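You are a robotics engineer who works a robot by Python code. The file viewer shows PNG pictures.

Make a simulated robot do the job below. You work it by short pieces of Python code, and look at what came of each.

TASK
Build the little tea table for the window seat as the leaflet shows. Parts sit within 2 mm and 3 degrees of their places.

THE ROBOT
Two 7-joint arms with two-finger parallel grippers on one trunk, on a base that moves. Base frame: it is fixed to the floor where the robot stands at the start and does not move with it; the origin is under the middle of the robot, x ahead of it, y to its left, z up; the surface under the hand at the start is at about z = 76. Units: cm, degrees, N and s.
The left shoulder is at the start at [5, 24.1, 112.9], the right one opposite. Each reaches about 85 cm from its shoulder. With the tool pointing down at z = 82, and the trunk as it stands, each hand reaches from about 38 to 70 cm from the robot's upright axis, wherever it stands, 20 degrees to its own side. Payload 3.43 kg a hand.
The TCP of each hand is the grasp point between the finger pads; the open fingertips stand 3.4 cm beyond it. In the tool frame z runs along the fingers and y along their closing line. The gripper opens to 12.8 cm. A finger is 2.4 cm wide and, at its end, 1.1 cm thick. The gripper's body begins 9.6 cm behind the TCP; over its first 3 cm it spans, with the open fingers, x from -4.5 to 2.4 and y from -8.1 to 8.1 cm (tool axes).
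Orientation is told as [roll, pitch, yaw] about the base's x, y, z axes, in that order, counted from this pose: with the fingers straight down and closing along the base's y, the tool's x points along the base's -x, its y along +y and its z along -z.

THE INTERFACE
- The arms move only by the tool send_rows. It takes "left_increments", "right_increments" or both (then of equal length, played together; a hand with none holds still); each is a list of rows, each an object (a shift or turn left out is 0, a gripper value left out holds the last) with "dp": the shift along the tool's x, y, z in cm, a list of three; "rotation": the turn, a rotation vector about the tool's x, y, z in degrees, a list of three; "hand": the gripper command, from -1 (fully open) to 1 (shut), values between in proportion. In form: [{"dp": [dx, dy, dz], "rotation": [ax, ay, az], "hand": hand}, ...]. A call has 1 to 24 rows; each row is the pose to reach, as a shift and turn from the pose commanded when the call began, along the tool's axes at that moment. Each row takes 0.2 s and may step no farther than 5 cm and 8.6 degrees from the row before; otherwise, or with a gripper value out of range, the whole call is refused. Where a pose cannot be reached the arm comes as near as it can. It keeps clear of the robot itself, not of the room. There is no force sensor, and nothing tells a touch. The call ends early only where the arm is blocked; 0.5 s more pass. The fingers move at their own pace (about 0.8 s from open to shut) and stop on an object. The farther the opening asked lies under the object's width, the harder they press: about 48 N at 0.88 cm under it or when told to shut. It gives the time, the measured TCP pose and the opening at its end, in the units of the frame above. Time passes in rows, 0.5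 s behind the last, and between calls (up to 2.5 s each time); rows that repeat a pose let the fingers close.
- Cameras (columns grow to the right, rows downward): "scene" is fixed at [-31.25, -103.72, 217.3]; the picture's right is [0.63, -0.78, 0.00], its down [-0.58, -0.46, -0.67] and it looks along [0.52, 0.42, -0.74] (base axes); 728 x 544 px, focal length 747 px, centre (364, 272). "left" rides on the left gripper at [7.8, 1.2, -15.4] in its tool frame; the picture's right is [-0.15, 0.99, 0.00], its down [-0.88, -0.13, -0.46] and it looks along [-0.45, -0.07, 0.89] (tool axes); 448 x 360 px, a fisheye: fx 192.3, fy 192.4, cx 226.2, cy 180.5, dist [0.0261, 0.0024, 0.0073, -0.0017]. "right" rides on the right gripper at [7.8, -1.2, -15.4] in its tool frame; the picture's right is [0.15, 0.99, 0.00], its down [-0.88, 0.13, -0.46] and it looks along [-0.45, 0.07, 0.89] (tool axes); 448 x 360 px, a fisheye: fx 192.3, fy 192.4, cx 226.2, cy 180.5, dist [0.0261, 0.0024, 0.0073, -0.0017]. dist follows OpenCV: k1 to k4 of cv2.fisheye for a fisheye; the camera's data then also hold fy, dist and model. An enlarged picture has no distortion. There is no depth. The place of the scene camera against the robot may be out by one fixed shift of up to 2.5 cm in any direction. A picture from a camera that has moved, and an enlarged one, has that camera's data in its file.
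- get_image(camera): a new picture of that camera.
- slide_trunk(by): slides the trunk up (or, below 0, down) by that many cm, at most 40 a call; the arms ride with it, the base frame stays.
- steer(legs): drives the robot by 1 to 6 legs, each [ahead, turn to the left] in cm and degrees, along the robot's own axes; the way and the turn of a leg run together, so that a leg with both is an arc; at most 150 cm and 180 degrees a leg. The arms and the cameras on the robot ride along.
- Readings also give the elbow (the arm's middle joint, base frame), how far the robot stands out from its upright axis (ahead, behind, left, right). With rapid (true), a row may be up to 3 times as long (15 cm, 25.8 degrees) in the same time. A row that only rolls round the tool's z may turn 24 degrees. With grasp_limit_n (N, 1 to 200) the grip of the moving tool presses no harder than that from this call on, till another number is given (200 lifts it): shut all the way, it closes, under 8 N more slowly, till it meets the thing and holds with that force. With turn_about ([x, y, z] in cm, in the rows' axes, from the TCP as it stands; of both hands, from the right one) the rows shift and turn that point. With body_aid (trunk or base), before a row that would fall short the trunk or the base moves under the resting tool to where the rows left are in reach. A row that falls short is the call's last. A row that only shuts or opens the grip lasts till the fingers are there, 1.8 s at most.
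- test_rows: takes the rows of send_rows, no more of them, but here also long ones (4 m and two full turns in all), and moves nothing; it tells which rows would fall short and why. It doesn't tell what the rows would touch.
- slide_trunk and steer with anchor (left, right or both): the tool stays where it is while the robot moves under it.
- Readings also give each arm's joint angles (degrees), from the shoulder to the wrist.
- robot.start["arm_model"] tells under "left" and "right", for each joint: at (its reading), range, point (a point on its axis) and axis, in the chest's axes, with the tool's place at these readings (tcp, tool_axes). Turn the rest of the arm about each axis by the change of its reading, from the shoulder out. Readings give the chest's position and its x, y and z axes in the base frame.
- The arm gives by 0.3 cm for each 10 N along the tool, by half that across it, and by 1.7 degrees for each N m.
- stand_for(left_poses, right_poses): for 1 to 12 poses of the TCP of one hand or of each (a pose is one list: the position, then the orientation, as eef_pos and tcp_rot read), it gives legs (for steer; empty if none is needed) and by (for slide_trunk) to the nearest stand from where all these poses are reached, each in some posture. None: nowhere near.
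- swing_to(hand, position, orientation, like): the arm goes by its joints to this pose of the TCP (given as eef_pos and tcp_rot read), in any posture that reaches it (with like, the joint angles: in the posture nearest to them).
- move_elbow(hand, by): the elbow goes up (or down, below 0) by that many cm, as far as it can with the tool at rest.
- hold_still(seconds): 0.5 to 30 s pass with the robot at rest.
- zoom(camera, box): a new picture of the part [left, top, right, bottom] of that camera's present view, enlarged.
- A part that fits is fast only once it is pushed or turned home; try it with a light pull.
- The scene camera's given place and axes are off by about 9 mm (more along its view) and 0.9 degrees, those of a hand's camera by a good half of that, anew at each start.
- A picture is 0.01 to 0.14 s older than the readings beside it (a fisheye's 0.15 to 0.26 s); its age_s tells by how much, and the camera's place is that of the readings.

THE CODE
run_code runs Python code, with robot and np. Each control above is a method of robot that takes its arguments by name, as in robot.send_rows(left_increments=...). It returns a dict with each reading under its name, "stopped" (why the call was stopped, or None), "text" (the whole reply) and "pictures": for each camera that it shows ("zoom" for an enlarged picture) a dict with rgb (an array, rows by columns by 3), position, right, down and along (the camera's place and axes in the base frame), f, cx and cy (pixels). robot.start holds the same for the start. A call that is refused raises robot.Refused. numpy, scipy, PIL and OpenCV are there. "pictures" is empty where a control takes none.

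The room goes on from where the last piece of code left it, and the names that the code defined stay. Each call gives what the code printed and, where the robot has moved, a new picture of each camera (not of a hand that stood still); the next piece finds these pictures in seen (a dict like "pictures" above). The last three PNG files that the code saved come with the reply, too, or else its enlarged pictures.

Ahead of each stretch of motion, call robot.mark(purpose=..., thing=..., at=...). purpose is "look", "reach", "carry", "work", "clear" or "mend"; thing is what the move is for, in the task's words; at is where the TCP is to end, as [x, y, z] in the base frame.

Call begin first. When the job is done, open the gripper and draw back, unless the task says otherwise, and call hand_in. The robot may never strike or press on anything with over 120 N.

Request:
begin()

```text
The code runs in /workdir/runs/start0.
time_s: 0.0
left_eef_pos: [30.21, -4.42, 108.78]
left_tcp_rot: [0.0, 0.0, 0.0]
left_opening: 12.79
left_joint angles: [111.0, 4.0, -73.3, 98.8, -65.9, 103.6, -79.2]
left_elbow: [33.98, 24.26, 124.61]
right_eef_pos: [34.92, -37.05, 108.78]
right_tcp_rot: [-0.1, 0.1, -0.1]
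right_opening: 12.8
right_joint angles: [-8.6, 116.5, 30.3, 110.9, -58.0, 98.0, -147.6]
right_elbow: [8.7, -51.42, 127.3]
trunk travel left (down, up): [-30.0, 10.1]
robot x, y, heading: [0.07, -0.2, 0.1]
stands out: [40.1, 28.0, 30.1, 58.7]
chest position: [-0.05, -0.11, 112.87]
chest axes: [[1.0, 0.0, 0.0], [0.0, 1.0, 0.0], [0.0, 0.0, 1.0]]
at 0 s; pictures: scene, right, left
```

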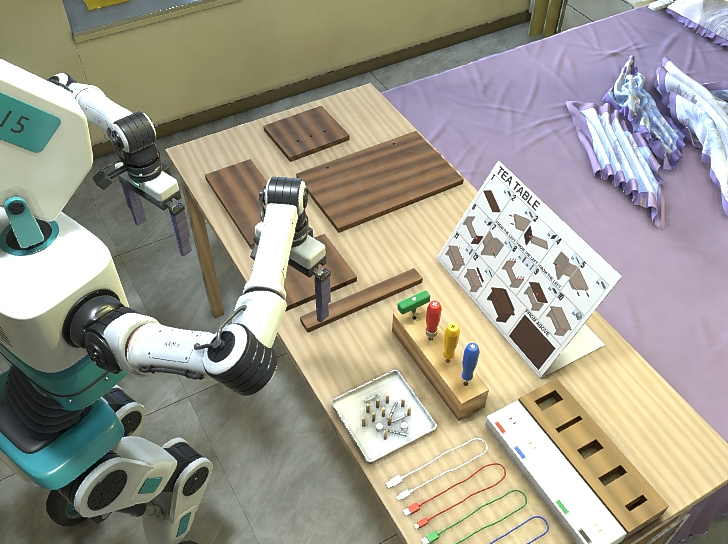

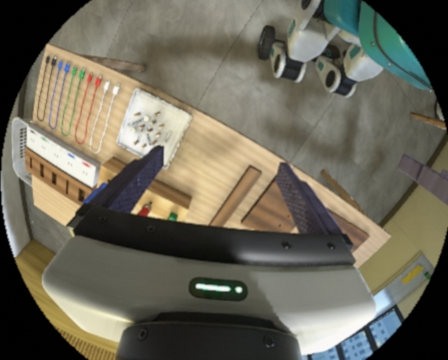

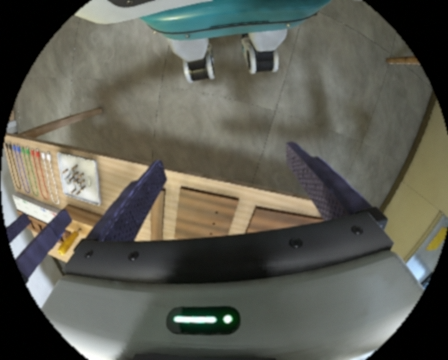

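```python
import json
from PIL import Image
print({k:(v if k not in('pictures','text') else None) for k,v in robot.start.items()})
for n,p in robot.start['pictures'].items():
    print(n,{k:v for k,v in p.items() if k!='rgb'})
r=robot.zoom(camera='scene',box=[430,150,630,385])
z=r['pictures']['zoom'];print(z['rgb'].shape,{k:v for k,v in z.items() if k!='rgb'})
Image.fromarray(z['rgb']).save('leaflet.png')
```

```text
{'stopped': None, 'text': None, 'time_s': 0.0, 'left_eef_pos': [30.21, -4.42, 108.78], 'left_tcp_rot': [0.0, 0.0, 0.0], 'left_opening': 12.79, 'left_joint angles': [111.0, 4.0, -73.3, 98.8, -65.9, 103.6, -79.2], 'left_elbow': [33.98, 24.26, 124.61], 'right_eef_pos': [34.92, -37.05, 108.78], 'right_tcp_rot': [-0.1, 0.1, -0.1], 'right_opening': 12.8, 'right_joint angles': [-8.6, 116.5, 30.3, 110.9, -58.0, 98.0, -147.6], 'right_elbow': [8.7, -51.42, 127.3], 'trunk travel left (down, up)': [-30.0, 10.1], 'robot x, y, heading': [0.07, -0.2, 0.1], 'stands out': [40.1, 28.0, 30.1, 58.7], 'chest position': [-0.05, -0.11, 112.87], 'chest axes': [[1.0, 0.0, 0.0], [0.0, 1.0, 0.0], [0.0, 0.0, 1.0]], 'pictures': None, 'arm_model': {'left': {'at': [110.95, 4.02, -73.26, 98.78, -65.87, 103.6, -79.21], 'range': [[-66.0, 170.0], [-23.0, 147.0], [-147.0, 147.0], [2.0, 144.0], [-164.0, 164.0], [-115.0, 115.0], [-172.0, 172.0]], 'point': [[5.0, 17.68, 0.0], [5.0, 24.12, 0.0], [13.66, 24.77, 3.32], [33.8, 24.38, 11.64], [33.88, 15.06, 14.7], [30.17, -4.42, 19.49], [30.17, -4.42, 13.99]], 'axis': [[0.0, -1.0, 0.0], [-0.3576, 0.0, 0.9339], [-0.9316, -0.0702, -0.3567], [0.3613, -0.2873, -0.8871], [0.1819, 0.9548, -0.2352], [0.9823, -0.1871, -0.0001], [0.0001, 0.0, 1.0]], 'slides': [False, False, False, False, False, False, False], 'tcp': [30.17, -4.42, -4.11], 'tool_axes': [[-1.0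, -0.0001, 0.0001], [-0.0001, 1.0, 0.0], [-0.0001, 0.0, -1.0]]}, 'right': {'at': [-8.6, 116.46, 30.26, 110.91, -58.02, 97.96, -147.61], 'range': [[-66.0, 170.0], [-23.0, 147.0], [-147.0, 147.0], [2.0, 144.0], [-164.0, 164.0], [-115.0, 115.0], [-172.0, 172.0]], 'point': [[5.0, -17.67, 0.0], [5.0, -24.11, 0.0], [5.62, -32.44, 4.1], [8.91, -51.42, 14.29], [17.73, -47.85, 16.67], [34.8, -37.05, 19.5], [34.8, -37.05, 14.0]], 'axis': [[0.0, -1.0, 0.0], [-0.9887, 0.0, 0.1496], [0.0667, -0.8952, 0.4406], [-0.3826, 0.3849, 0.8399], [0.837, 0.5293, 0.1388], [-0.5344, 0.8452, -0.0002], [0.0004, 0.0, -1.0]], 'slides': [False, False, False, False, False, False, False], 'tcp': [34.81, -37.05, -4.1], 'tool_axes': [[-1.0, 0.0015, -0.0004], [0.0015, 1.0, 0.0], [0.0004, 0.0, -1.0]]}}}
scene {'position': array([ -31.25, -103.72,  217.3 ]), 'right': array([ 0.6276, -0.7785,  0.    ]), 'down': array([-0.5752, -0.4637, -0.6739]), 'along': array([ 0.5246,  0.423 , -0.7388]), 'f': 747.3, 'cx': 364.0, 'cy': 272.0, 'age_s': 0.134}
right {'position': array([ 27.05, -38.23, 124.12]), 'right': array([-1.432e-01,  9.897e-01,  6.000e-04]), 'down': array([0.881 , 0.1272, 0.4556]), 'along': array([ 0.4509,  0.0657, -0.8901]), 'f': 192.3, 'cx': 226.2, 'cy': 180.5, 'fy': 192.4, 'dist': array([ 0.0261,  0.0024,  0.0073, -0.0017]), 'model': 'fisheye', 'age_s': 0.207}
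left {'position': array([ 22.51,  -3.39, 124.07]), 'right': array([ 1.457e-01,  9.893e-01, -3.000e-04]), 'down': array([ 0.8799, -0.1294,  0.4573]), 'along': array([ 0.4524, -0.0669, -0.8893]), 'f': 192.3, 'cx': 226.2, 'cy': 180.5, 'fy': 192.4, 'dist': array([ 0.0261,  0.0024,  0.0073, -0.0017]), 'model': 'fisheye', 'age_s': 0.196}
(544, 728, 3) {'position': array([ -31.25, -103.72,  217.3 ]), 'right': array([ 0.6276, -0.7785,  0.    ]), 'down': array([-0.5752, -0.4637, -0.6739]), 'along': array([ 0.5246,  0.423 , -0.7388]), 'f': 1730.0, 'cx': -20.3, 'cy': 282.4, 'age_s': 0.134}
at 0 s; pictures: leaflet.png
```

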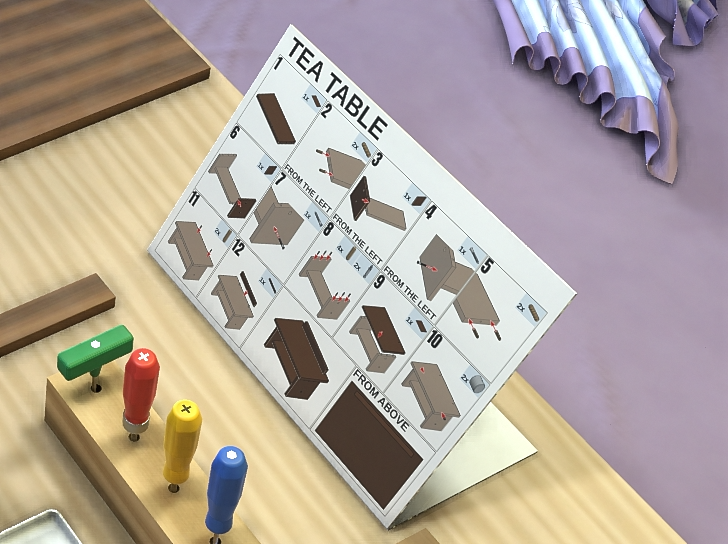

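```python
import cv2
def Z(box,cam='scene'):
    return robot.zoom(camera=cam,box=[float(b) for b in box])['pictures']['zoom']
def meta(z): return {k:v for k,v in z.items() if k!='rgb'}
S0=robot.start['pictures']['scene']
def mosaic(box,k=6):
    l,t,r,b=box
    out=np.zeros((int((b-t)*k),int((r-l)*k),3),np.uint8)
    w,h=728/k,544/k
    y=t
    while y<b:
        x=l
        while x<r:
            x0=min(max(x-3,0),728-w);y0=min(max(y-3,0),544-h)
            z=Z([x0,y0,x0+w,y0+h])
            s=z['f']/S0['f']
            # map out px -> zoom px
            # scene coord u = l+(X+.5)/k-.5
            A=np.array([[s/k,0,z['cx']+s*(l-S0['cx'])],[0,s/k,z['cy']+s*(t-S0['cy'])]])
            im=cv2.warpAffine(z['rgb'],A,out.shape[1::-1],flags=cv2.WARP_INVERSE_MAP|cv2.INTER_CUBIC)
            X0=int((x-l)*k);Y0=int((y-t)*k)
            X1=int((x+w-6-l)*k)+2;Y1=int((y+h-6-t)*k)+2
            out[Y0:Y1,X0:X1]=im[Y0:Y1,X0:X1]
            x+=w-6
        y+=h-6
    return out
M=mosaic([430,150,630,385])
Image.fromarray(M).save('mosaic.png')
zz=[(291,24),(577,293),(389,527),(149,252)]
src=np.float32([[((u+20.3)/1730*747.3+364-430)*6,((v-282.4)/1730*747.3+272-150)*6] for u,v in zz])
W,H=2100,1500
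Hm=cv2.getPerspectiveTransform(src,np.float32([[0,0],[W,0],[W,H],[0,H]]))
L=cv2.warpPerspective(M,Hm,(W,H),flags=cv2.INTER_CUBIC)
Image.fromarray(L).save('leaflet.png')
```

```text
at 0 s; pictures: mosaic.png
```

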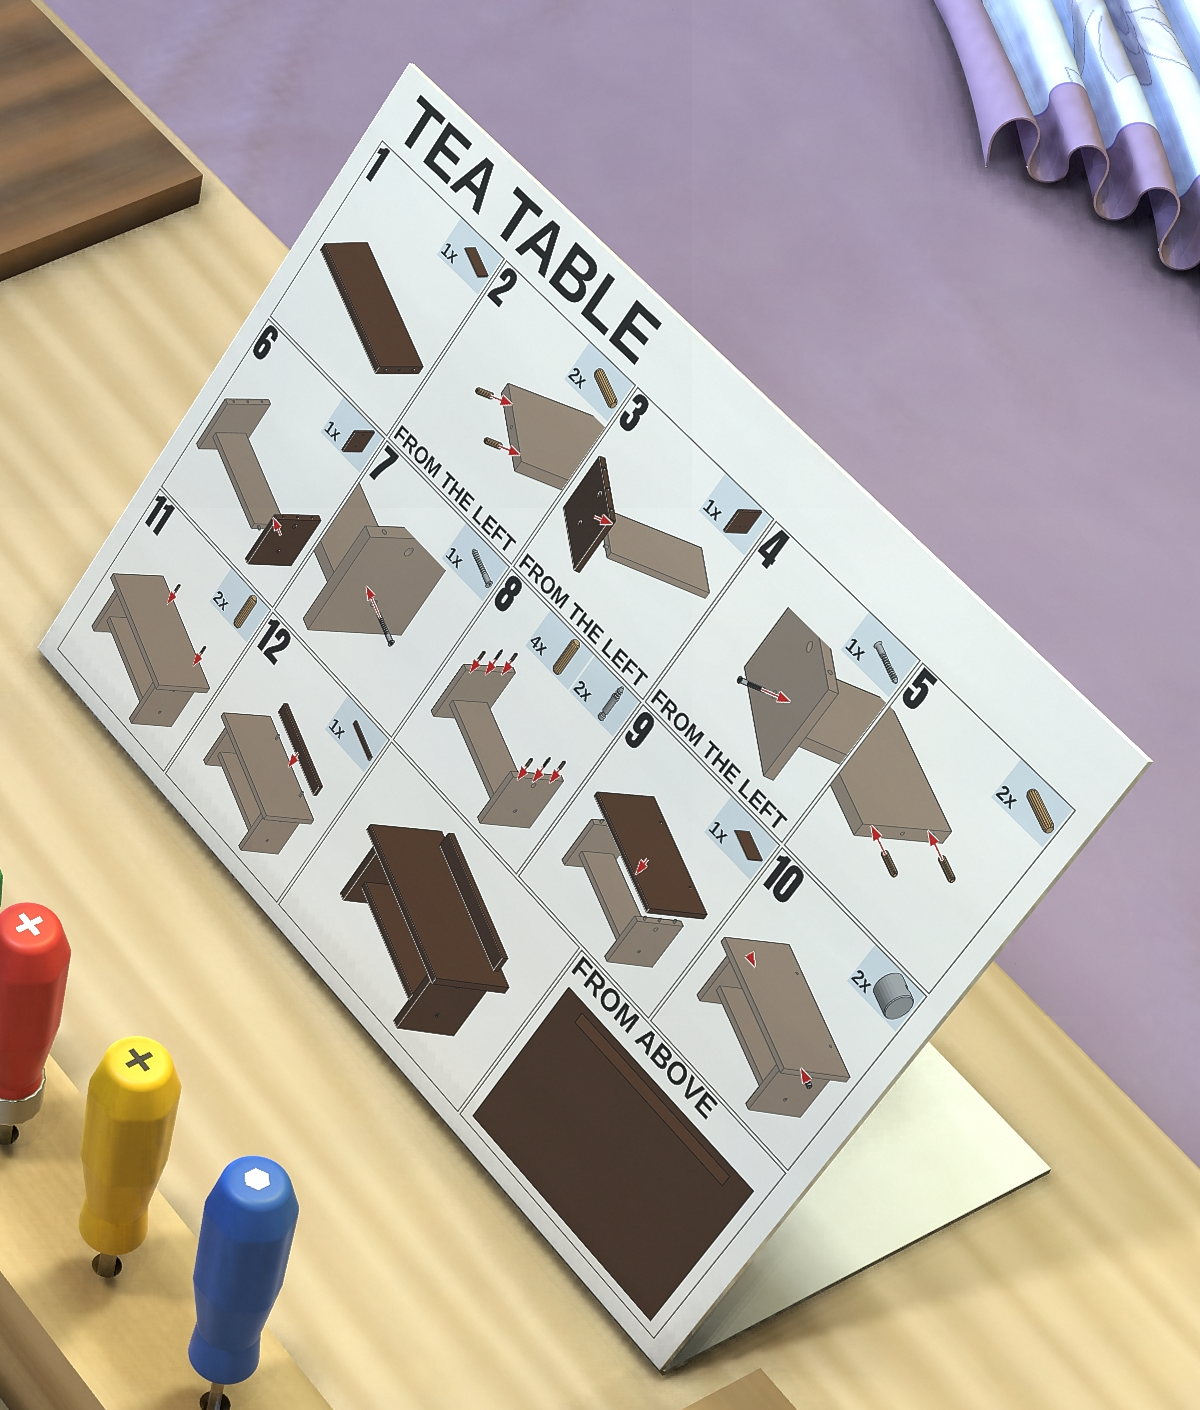

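View /workdir/runs/start0/leaflet.png

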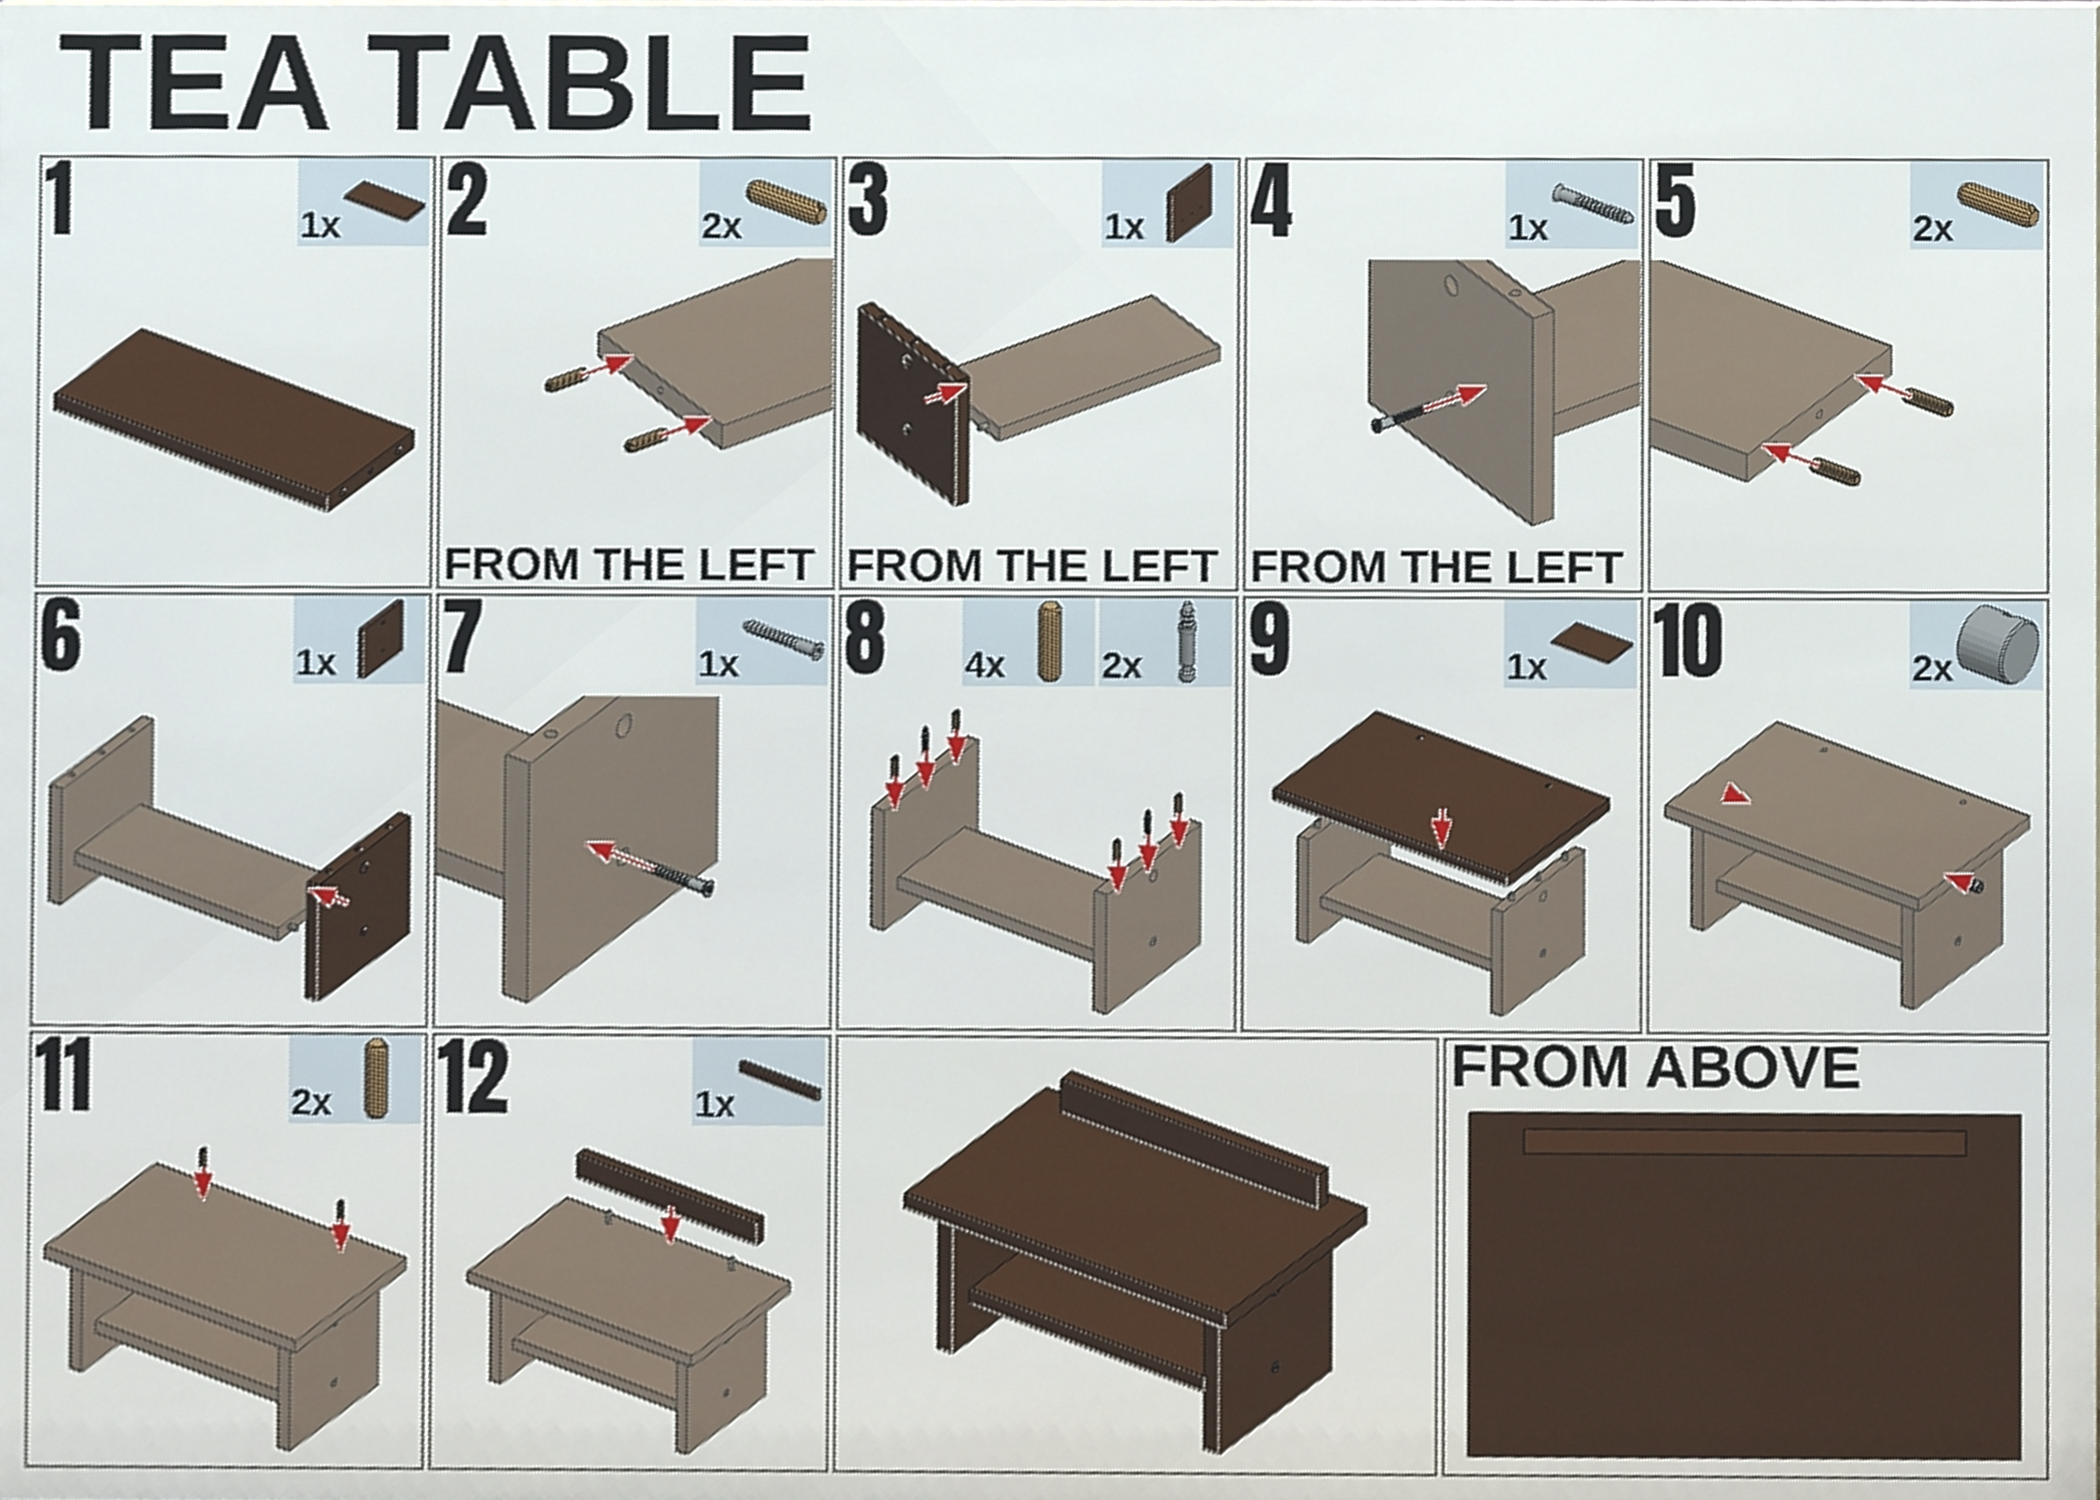

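```python
Image.fromarray(mosaic([325,280,500,470])).save('tray.png')
Image.fromarray(mosaic([195,95,470,340],k=6)).save('boards.png')
```

```text
at 0 s; pictures: tray.png, boards.png
```

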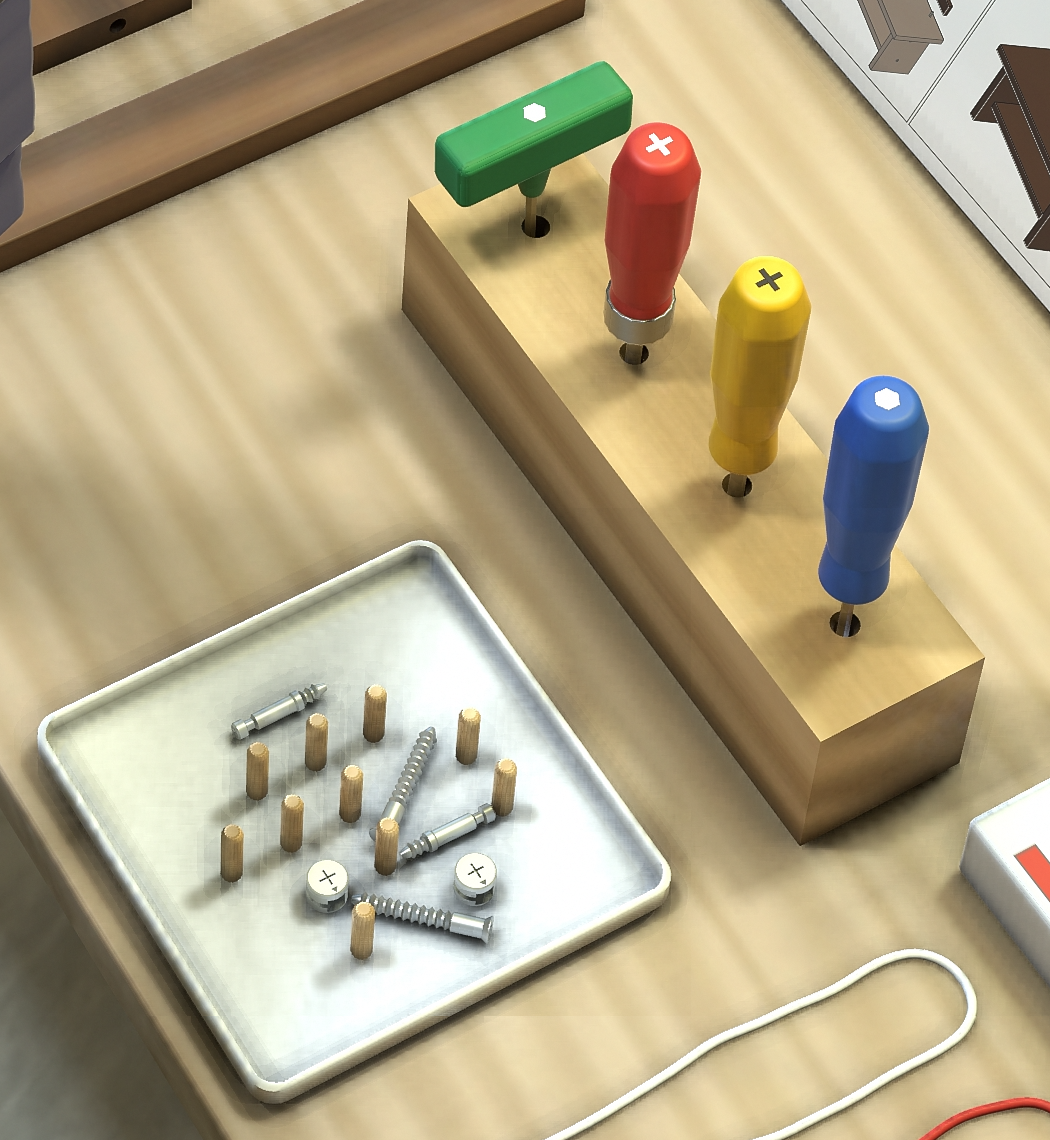

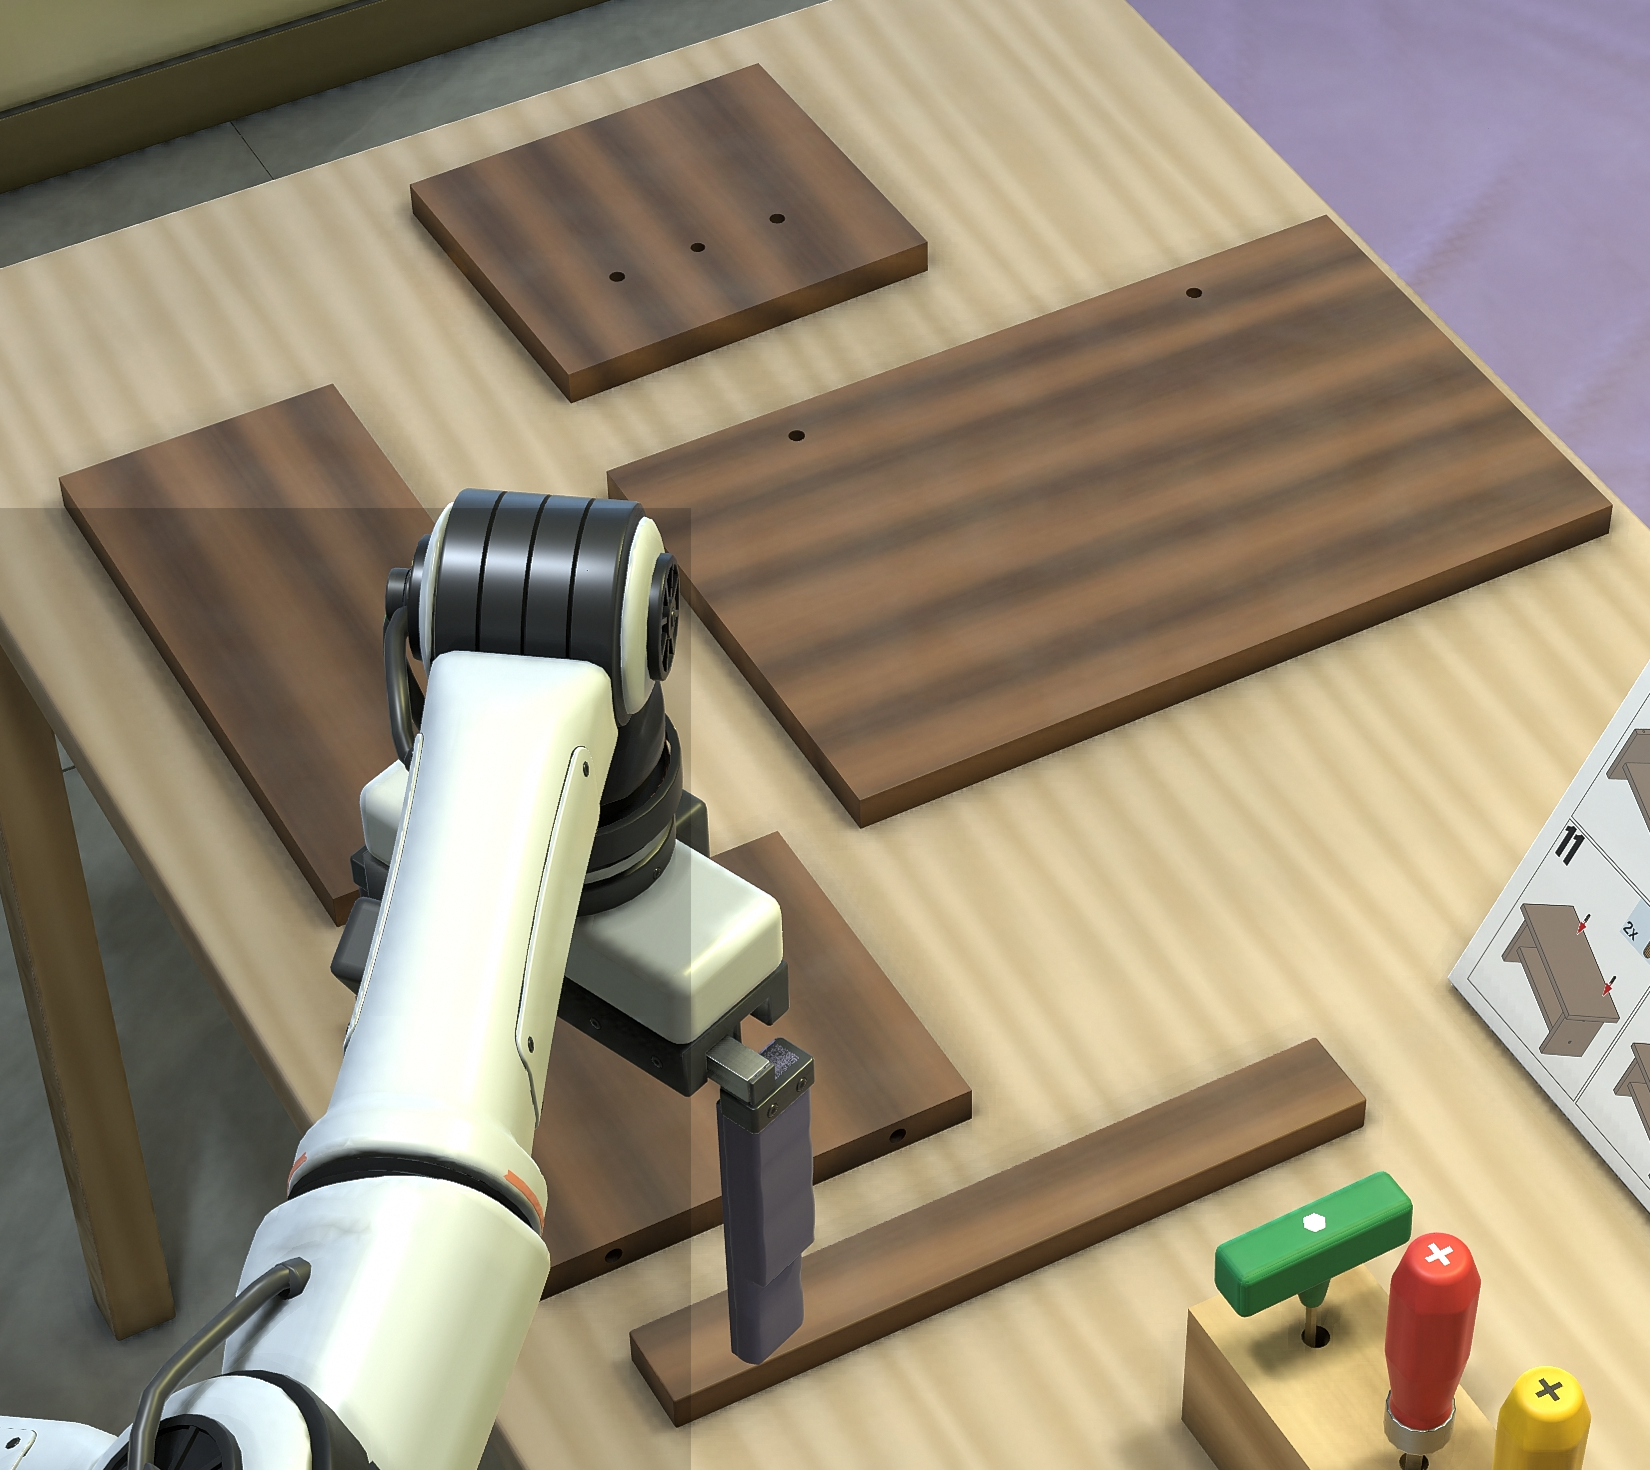

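```python
def ray(p,u,v):
    x=(u-p['cx'])/p['f'];y=(v-p['cy'])/p.get('fy',p['f'])
    if p.get('model')=='fisheye':
        td=np.hypot(x,y);k=p['dist'];t=td
        for _ in range(20):
            t=td/(1+k[0]*t**2+k[1]*t**4+k[2]*t**6+k[3]*t**8)
        d=np.array([x/td*np.sin(t),y/td*np.sin(t),np.cos(t)])
    else: d=np.array([x,y,1.])
    d=d[0]*p['right']+d[1]*p['down']+d[2]*p['along']
    return d/np.linalg.norm(d)
def bp(p,u,v,z):
    d=ray(p,u,v);return p['position']+d*(z-p['position'][2])/d[2]
def mb(X,Y,z,o=(195,95)): return bp(S0,o[0]+X/6,o[1]+Y/6,z)
np.set_printoptions(precision=2,suppress=True,linewidth=160)
zt=77.6
for n,pts in dict(sideA=[(411,185),(758,64),(928,242),(569,376),(617,276),(698,247),(777,218)],top=[(607,471),(1326,215),(1612,506),(860,800),(797,435),(1194,293)],shelf=[(59,479),(333,384),(335,899)],sideB=[(779,831),(971,1092)],rail=[(630,1333),(1314,1038),(1365,1100),(676,1401)]).items():
    P=[mb(*q,zt) for q in pts];print(n,np.array(P)[:,:2].tolist().__repr__()[:0],[p[:2].round(2).tolist() for p in P],[round(np.linalg.norm(P[i]-P[i-1]),2) for i in range(1,len(P))])
print('table',[bp(S0,*q,76).round(1) for q in [(165,149),(372,84),(728,480),(405,544)]])
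print('leaflet',[bp(S0,*q,76).round(1) for q in [(437,258),(541,378),(605,345)]])
o=(325,280)
print('tray',[mb(*q,77,o).round(1) for q in [(40,725),(425,540),(672,880),(270,1095)]])
print('rack',[mb(*q,76,o).round(1) for q in [(402,310),(802,845),(960,762)]])
print('dowels',[mb(*q,76.3,o).round(1) for q in [(374,736),(316,765),(257,794),(466,759),(503,810),(350,816),(291,846),(231,876),(385,869),(361,953)]])
for cam,box in [('right',[100,70,220,190]),('right',[190,140,340,250]),('left',[150,160,330,250])]:
    z=Z(box,cam);print(meta(z))
    Image.fromarray(z['rgb']).save(f'{cam}{box[0]}.png')
```

```text
sideA  [[95.96, 38.6], [115.09, 31.67], [108.95, 14.91], [89.69, 21.81], [97.02, 25.3], [101.34, 23.7], [105.65, 22.16]] [np.float64(20.35), np.float64(17.85), np.float64(20.46), np.float64(8.12), np.float64(4.61), np.float64(4.58)]
top  [[85.55, 15.52], [123.4, 0.55], [113.65, -23.41], [75.94, -8.48], [93.3, 10.18], [114.1, 1.92]] [np.float64(40.7), np.float64(25.87), np.float64(40.56), np.float64(25.48), np.float64(22.38)]
shelf  [[68.66, 35.54], [81.99, 30.38], [56.85, 5.36]] [np.float64(14.29), np.float64(35.46)]
sideB  [[72.19, -6.95], [65.49, -23.4]] [np.float64(17.76)]
rail  [[46.9, -20.99], [77.0, -32.77], [75.49, -36.52], [45.49, -24.72]] [np.float64(32.32), np.float64(4.04), np.float64(32.24)]
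table [array([70.5, 55.3, 76. ]), array([136.5,  28.2,  76. ]), array([  71. , -116.7,   76. ]), array([ 19. , -73.3,  76. ])]
leaflet [array([ 84.9, -34.5,  76. ]), array([ 68.9, -74.5,  76. ]), array([ 86.5, -81.5,  76. ])]
tray [array([ 34.1, -41.9,  77. ]), array([ 49.5, -47.9,  77. ]), array([ 43.3, -63.6,  77. ]), array([ 27.8, -57.7,  77. ])]
rack [array([ 58.3, -40.1,  76. ]), array([ 48. , -66.2,  76. ]), array([ 54.5, -68.7,  76. ])]
dowels [array([ 41.8, -51.4,  76.3]), array([ 39.5, -50.5,  76.3]), array([ 37.2, -49.6,  76.3]), array([ 43.1, -54.7,  76.3]), array([ 42.2, -57. ,  76.3]), array([ 38.5, -52.8,  76.3]), array([ 36.2, -51.9,  76.3]), array([ 33.9, -51. ,  76.3]), array([ 37.6, -55.2,  76.3]), array([ 34.4, -56.6,  76.3])]
{'position': array([ 27.05, -38.23, 124.12]), 'right': array([-0.14,  0.99,  0.  ]), 'down': array([0.88, 0.13, 0.46]), 'along': array([ 0.45,  0.07, -0.89]), 'f': 540.2, 'cx': 465.3, 'cy': 412.1, 'age_s': 0.207}
{'position': array([ 27.05, -38.23, 124.12]), 'right': array([-0.14,  0.99,  0.  ]), 'down': array([0.88, 0.13, 0.46]), 'along': array([ 0.45,  0.07, -0.89]), 'f': 500.8, 'cx': 99.2, 'cy': 177.4, 'age_s': 0.207}
{'position': array([ 22.51,  -3.39, 124.07]), 'right': array([ 0.15,  0.99, -0.  ]), 'down': array([ 0.88, -0.13,  0.46]), 'along': array([ 0.45, -0.07, -0.89]), 'f': 424.2, 'cx': 184.2, 'cy': 160.6, 'age_s': 0.196}
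at 0 s; pictures: right100.png, right190.png, left150.png
```

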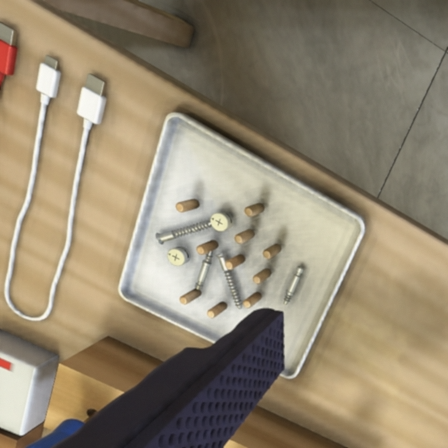

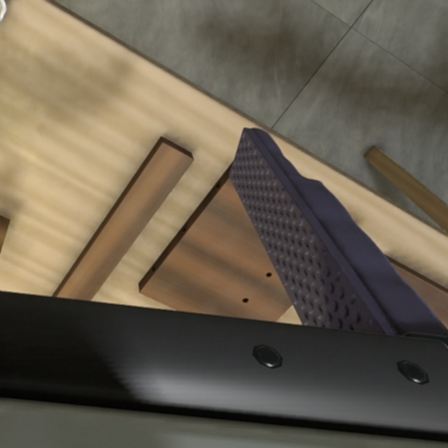

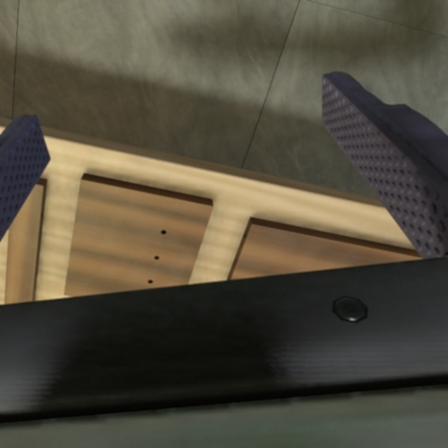

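```python
def tile(ims,cols,name,scale=1):
    h=max(i.shape[0] for i in ims);w=max(i.shape[1] for i in ims)
    rows=(len(ims)+cols-1)//cols
    o=np.zeros((rows*h,cols*w,3),np.uint8)
    for k,i in enumerate(ims): o[k//cols*h:k//cols*h+i.shape[0],k%cols*w:k%cols*w+i.shape[1]]=i
    if scale!=1:o=cv2.resize(o,None,fx=scale,fy=scale,interpolation=cv2.INTER_CUBIC)
    Image.fromarray(o).save(name)
zs=[Z([120,130,195,205],'right'),Z([260,145,335,220],'right'),Z([115,145,190,220],'left'),Z([270,125,345,200],'left')]
for z in zs: print(z['f'],z['cx'],z['cy'])
tile([z['rgb'] for z in zs],4,'fing.png')
z=Z([355,385,415,445]);print(z['f'])
z2=Z([95,160,205,260])
tile([z['rgb'],z2['rgb']],2,'hw.png')
r=robot.test_rows(left_increments=[{'dp':[-10,20,10]}]);print(r['text']);print({k:v for k,v in r.items() if k not in('text',)})
print(robot.stand_for(left_poses=[[60,20,80,0,0,0]]))
```

```text
972.7 607.4 299.5
974.1 -173.2 212.2
964.6 631.6 212.3
913.8 -212.1 325.0
6775.6
every row is in reach
{'stopped': None, 'every row is in reach': '', 'pictures': {}}
{'stopped': None, 'text': 'legs: [[7.5, 0.0]]\nby: 0.0', 'legs': [[7.5, 0.0]], 'by': 0.0, 'pictures': {}}
at 0 s; pictures: scene, fing.png, hw.png
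```

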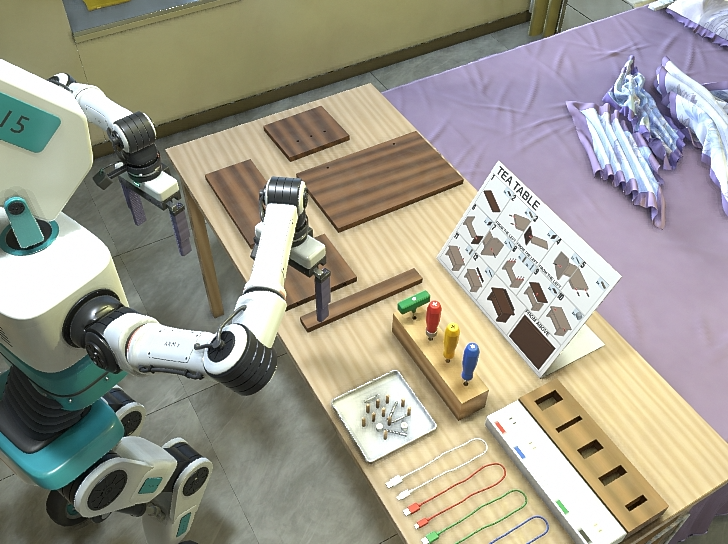

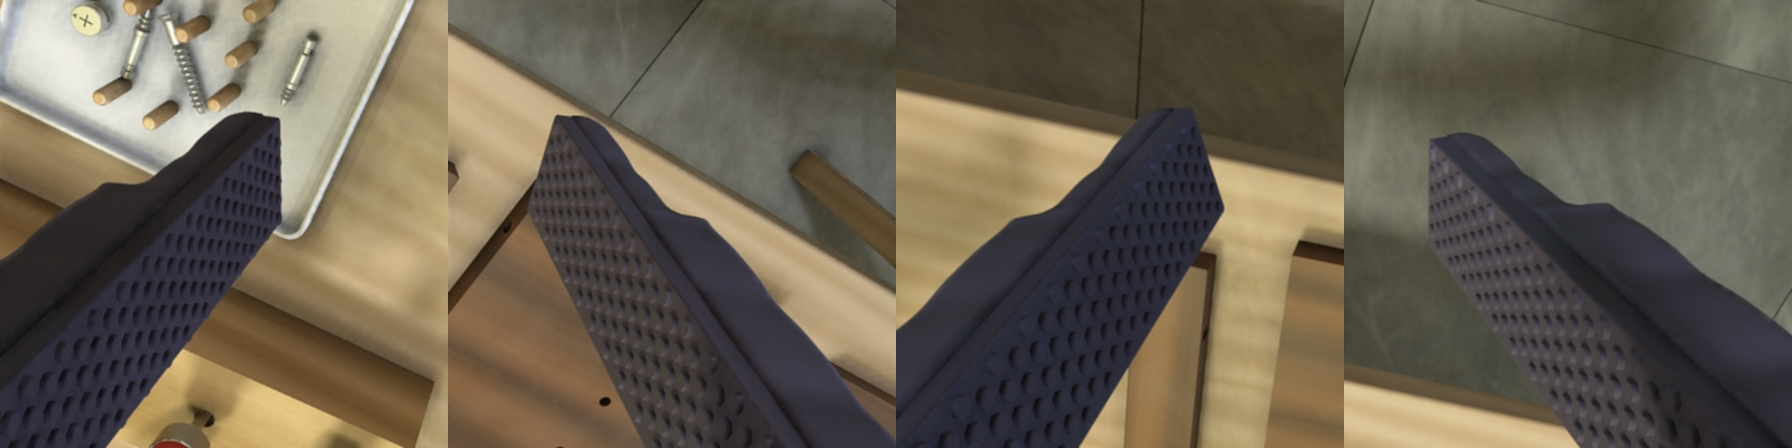

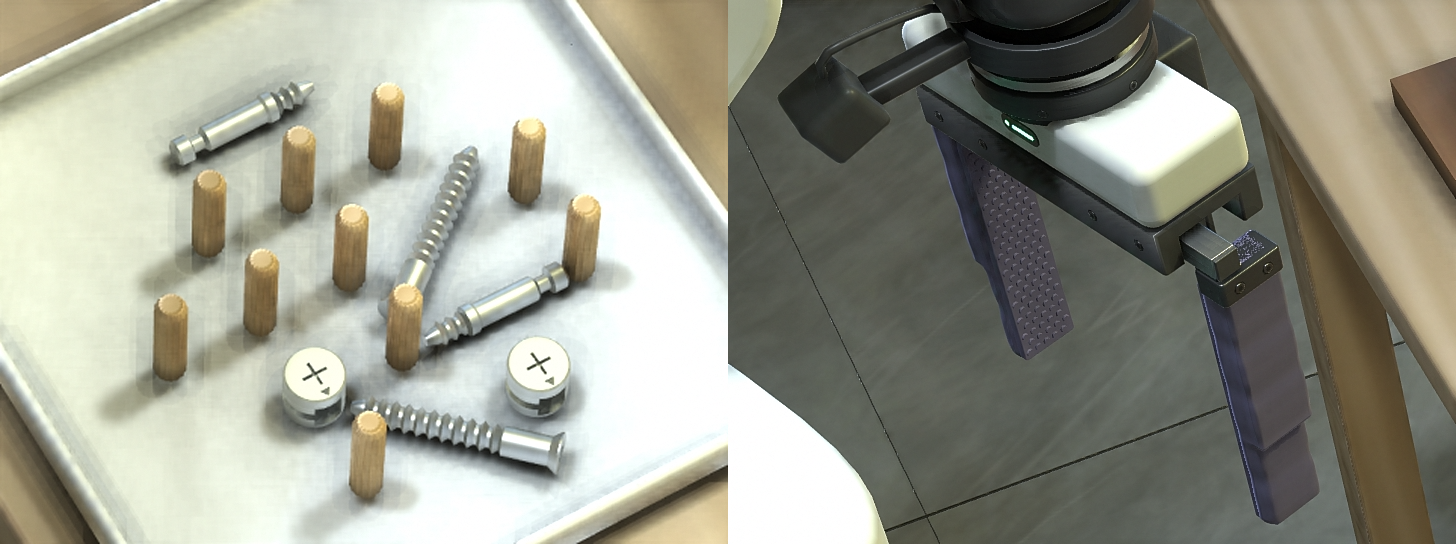

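```python
lib=r'''
import numpy as np, cv2, json
from PIL import Image
from scipy.spatial.transform import Rotation as Ro, Slerp
from scipy.optimize import least_squares
A=np.array
R0=np.diag([-1.,1,-1])
def rv(v): return Ro.from_rotvec(np.radians(A(v,float))).as_matrix()
def vr(R): return np.degrees(Ro.from_matrix(R).as_rotvec())
def Rx(a): return rv([a,0,0])
def Ry(a): return rv([0,a,0])
def Rz(a): return rv([0,0,a])
def TT(p=(0,0,0),R=None):
    T=np.eye(4);T[:3,3]=p
    if R is not None:T[:3,:3]=R
    return T
def inv(T): return TT(-T[:3,:3].T@T[:3,3],T[:3,:3].T)
def ap(T,p): return A(p,float)@T[:3,:3].T+T[:3,3]
def e2R(e): return Ro.from_euler('xyz',e,degrees=True).as_matrix()@R0
def R2e(R):
    import warnings
    with warnings.catch_warnings():
        warnings.simplefilter('ignore');return Ro.from_matrix(R@R0).as_euler('xyz',degrees=True)
def unit(v): v=A(v,float);return v/np.linalg.norm(v)
def ortho(M):
    U,_,V=np.linalg.svd(M);return U@V
def d6(x): return TT(x[:3],rv(x[3:6]))
def v6(T): return np.r_[T[:3,3],vr(T[:3,:3])]
def camT(p): return TT(p['position'],ortho(np.c_[p['right'],p['down'],p['along']]))
def rdT(r,h): return TT(r[h+'_eef_pos'],e2R(r[h+'_tcp_rot']))
def Rzx(z,x):
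    z=unit(z);x=A(x,float);x=unit(x-z*(x@z));return np.c_[x,np.cross(z,x),z]
AM=robot.start['arm_model']
def fk(h,q,full=False):
    m=AM[h];T=np.eye(4);pts=[];axs=[]
    for i in range(7):
        a=unit(m['axis'][i]);p=A(m['point'][i]);pts.append(ap(T,p));axs.append(T[:3,:3]@a)
        R=rv(a*(q[i]-m['at'][i]));T=T@TT(p-R@p,R)
    T=T@TT(m['tcp'],ortho(A(m['tool_axes']).T))
    return (T,A(pts),A(axs)) if full else T
'''
open('lib.py','w').write(lib);exec(lib)
st=robot.start
for h in('left','right'):
    print(h,v6(inv(rdT(st,h))@camT(st['pictures'][h])))
    T,p,a=fk(h,st[h+'_joint angles'],True);print(T,p)
    T,p,a=fk(h,np.zeros(7),True);print(T,np.c_[p,a])
g=robot.get_image(camera='left');print(g.keys(),g['text'],meta(g['pictures']['left']))
ims=[]
for z,h,s in zip(zs,['right','right','left','left'],[-1,1,-1,1]):
    C=inv(rdT(st,h))@camT(z);im=cv2.resize(z['rgb'],None,fx=2,fy=2,interpolation=cv2.INTER_CUBIC)
    for x in(-1.2,1.2):
        for zz in (3.4,0,-3):
            q=ap(inv(C),[x,s*6.4,zz]);u,v=q[0]/q[2]*z['f']+z['cx'],q[1]/q[2]*z['f']+z['cy']
            cv2.circle(im,(int(u*2),int(v*2)),2,(255,0,0),-1)
    ims.append(im[160:660,200:800] if s<0 else im[160:660,50:650])
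tile(ims,2,'fing.png')
```

```text
left [  7.7    1.03 -15.29 -20.12 -23.33  96.32]
[[-1.   -0.    0.   30.18]
 [-0.    1.    0.   -4.42]
 [-0.    0.   -1.   -4.12]
 [ 0.    0.    0.    1.  ]] [[ 5.   17.68  0.  ]
 [ 5.   24.12  0.  ]
 [13.66 24.77  3.33]
 [33.79 24.37 11.66]
 [33.86 15.05 14.72]
 [30.14 -4.44 19.48]
 [30.15 -4.43 13.98]]
[[ -1.     0.    -0.     5.01]
 [  0.     1.     0.    24.12]
 [  0.     0.    -1.   -84.6 ]
 [  0.     0.     0.     1.  ]] [[  5.    17.68   0.     0.    -1.     0.  ]
 [  5.    24.12   0.     1.     0.     0.  ]
 [  5.    24.12  -9.3   -0.    -0.     1.  ]
 [  7.01  24.11 -31.    -0.    -1.    -0.  ]
 [  5.    24.12 -40.6    0.    -0.     1.  ]
 [  5.01  24.12 -61.    -0.    -1.    -0.  ]
 [  5.01  24.12 -66.5    0.    -0.     1.  ]]
right [  7.89  -1.22 -15.32 -22.5  -19.28  80.04]
[[ -1.     0.     0.    34.8 ]
 [  0.     1.    -0.   -37.04]
 [ -0.    -0.    -1.    -4.07]
 [  0.     0.     0.     1.  ]] [[  5.   -17.67   0.  ]
 [  5.   -24.11   0.  ]
 [  5.62 -32.44   4.11]
 [  8.91 -51.41  14.31]
 [ 17.73 -47.84  16.69]
 [ 34.79 -37.03  19.53]
 [ 34.79 -37.03  14.03]]
[[ -1.     0.    -0.     5.  ]
 [  0.     1.    -0.   -24.12]
 [  0.    -0.    -1.   -84.6 ]
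 [  0.     0.     0.     1.  ]] [[  5.   -17.67   0.     0.    -1.     0.  ]
 [  5.   -24.11   0.    -1.     0.     0.  ]
 [  5.   -24.11  -9.31  -0.    -0.    -1.  ]
 [  7.   -24.11 -31.01  -0.    -1.     0.  ]
 [  5.   -24.11 -40.61  -0.    -0.    -1.  ]
 [  4.99 -24.11 -61.    -0.    -1.     0.  ]
 [  5.   -24.12 -66.5   -0.    -0.    -1.  ]]
dict_keys(['stopped', 'text', 'taken', 'pictures']) taken {'position': array([ 22.51,  -3.39, 124.07]), 'right': array([ 0.15,  0.99, -0.  ]), 'down': array([ 0.88, -0.13,  0.46]), 'along': array([ 0.45, -0.07, -0.89]), 'f': 192.3, 'cx': 226.2, 'cy': 180.5, 'fy': 192.4, 'dist': array([ 0.03,  0.  ,  0.01, -0.  ]), 'model': 'fisheye', 'age_s': 0.196}
at 0 s; pictures: fing.png
```

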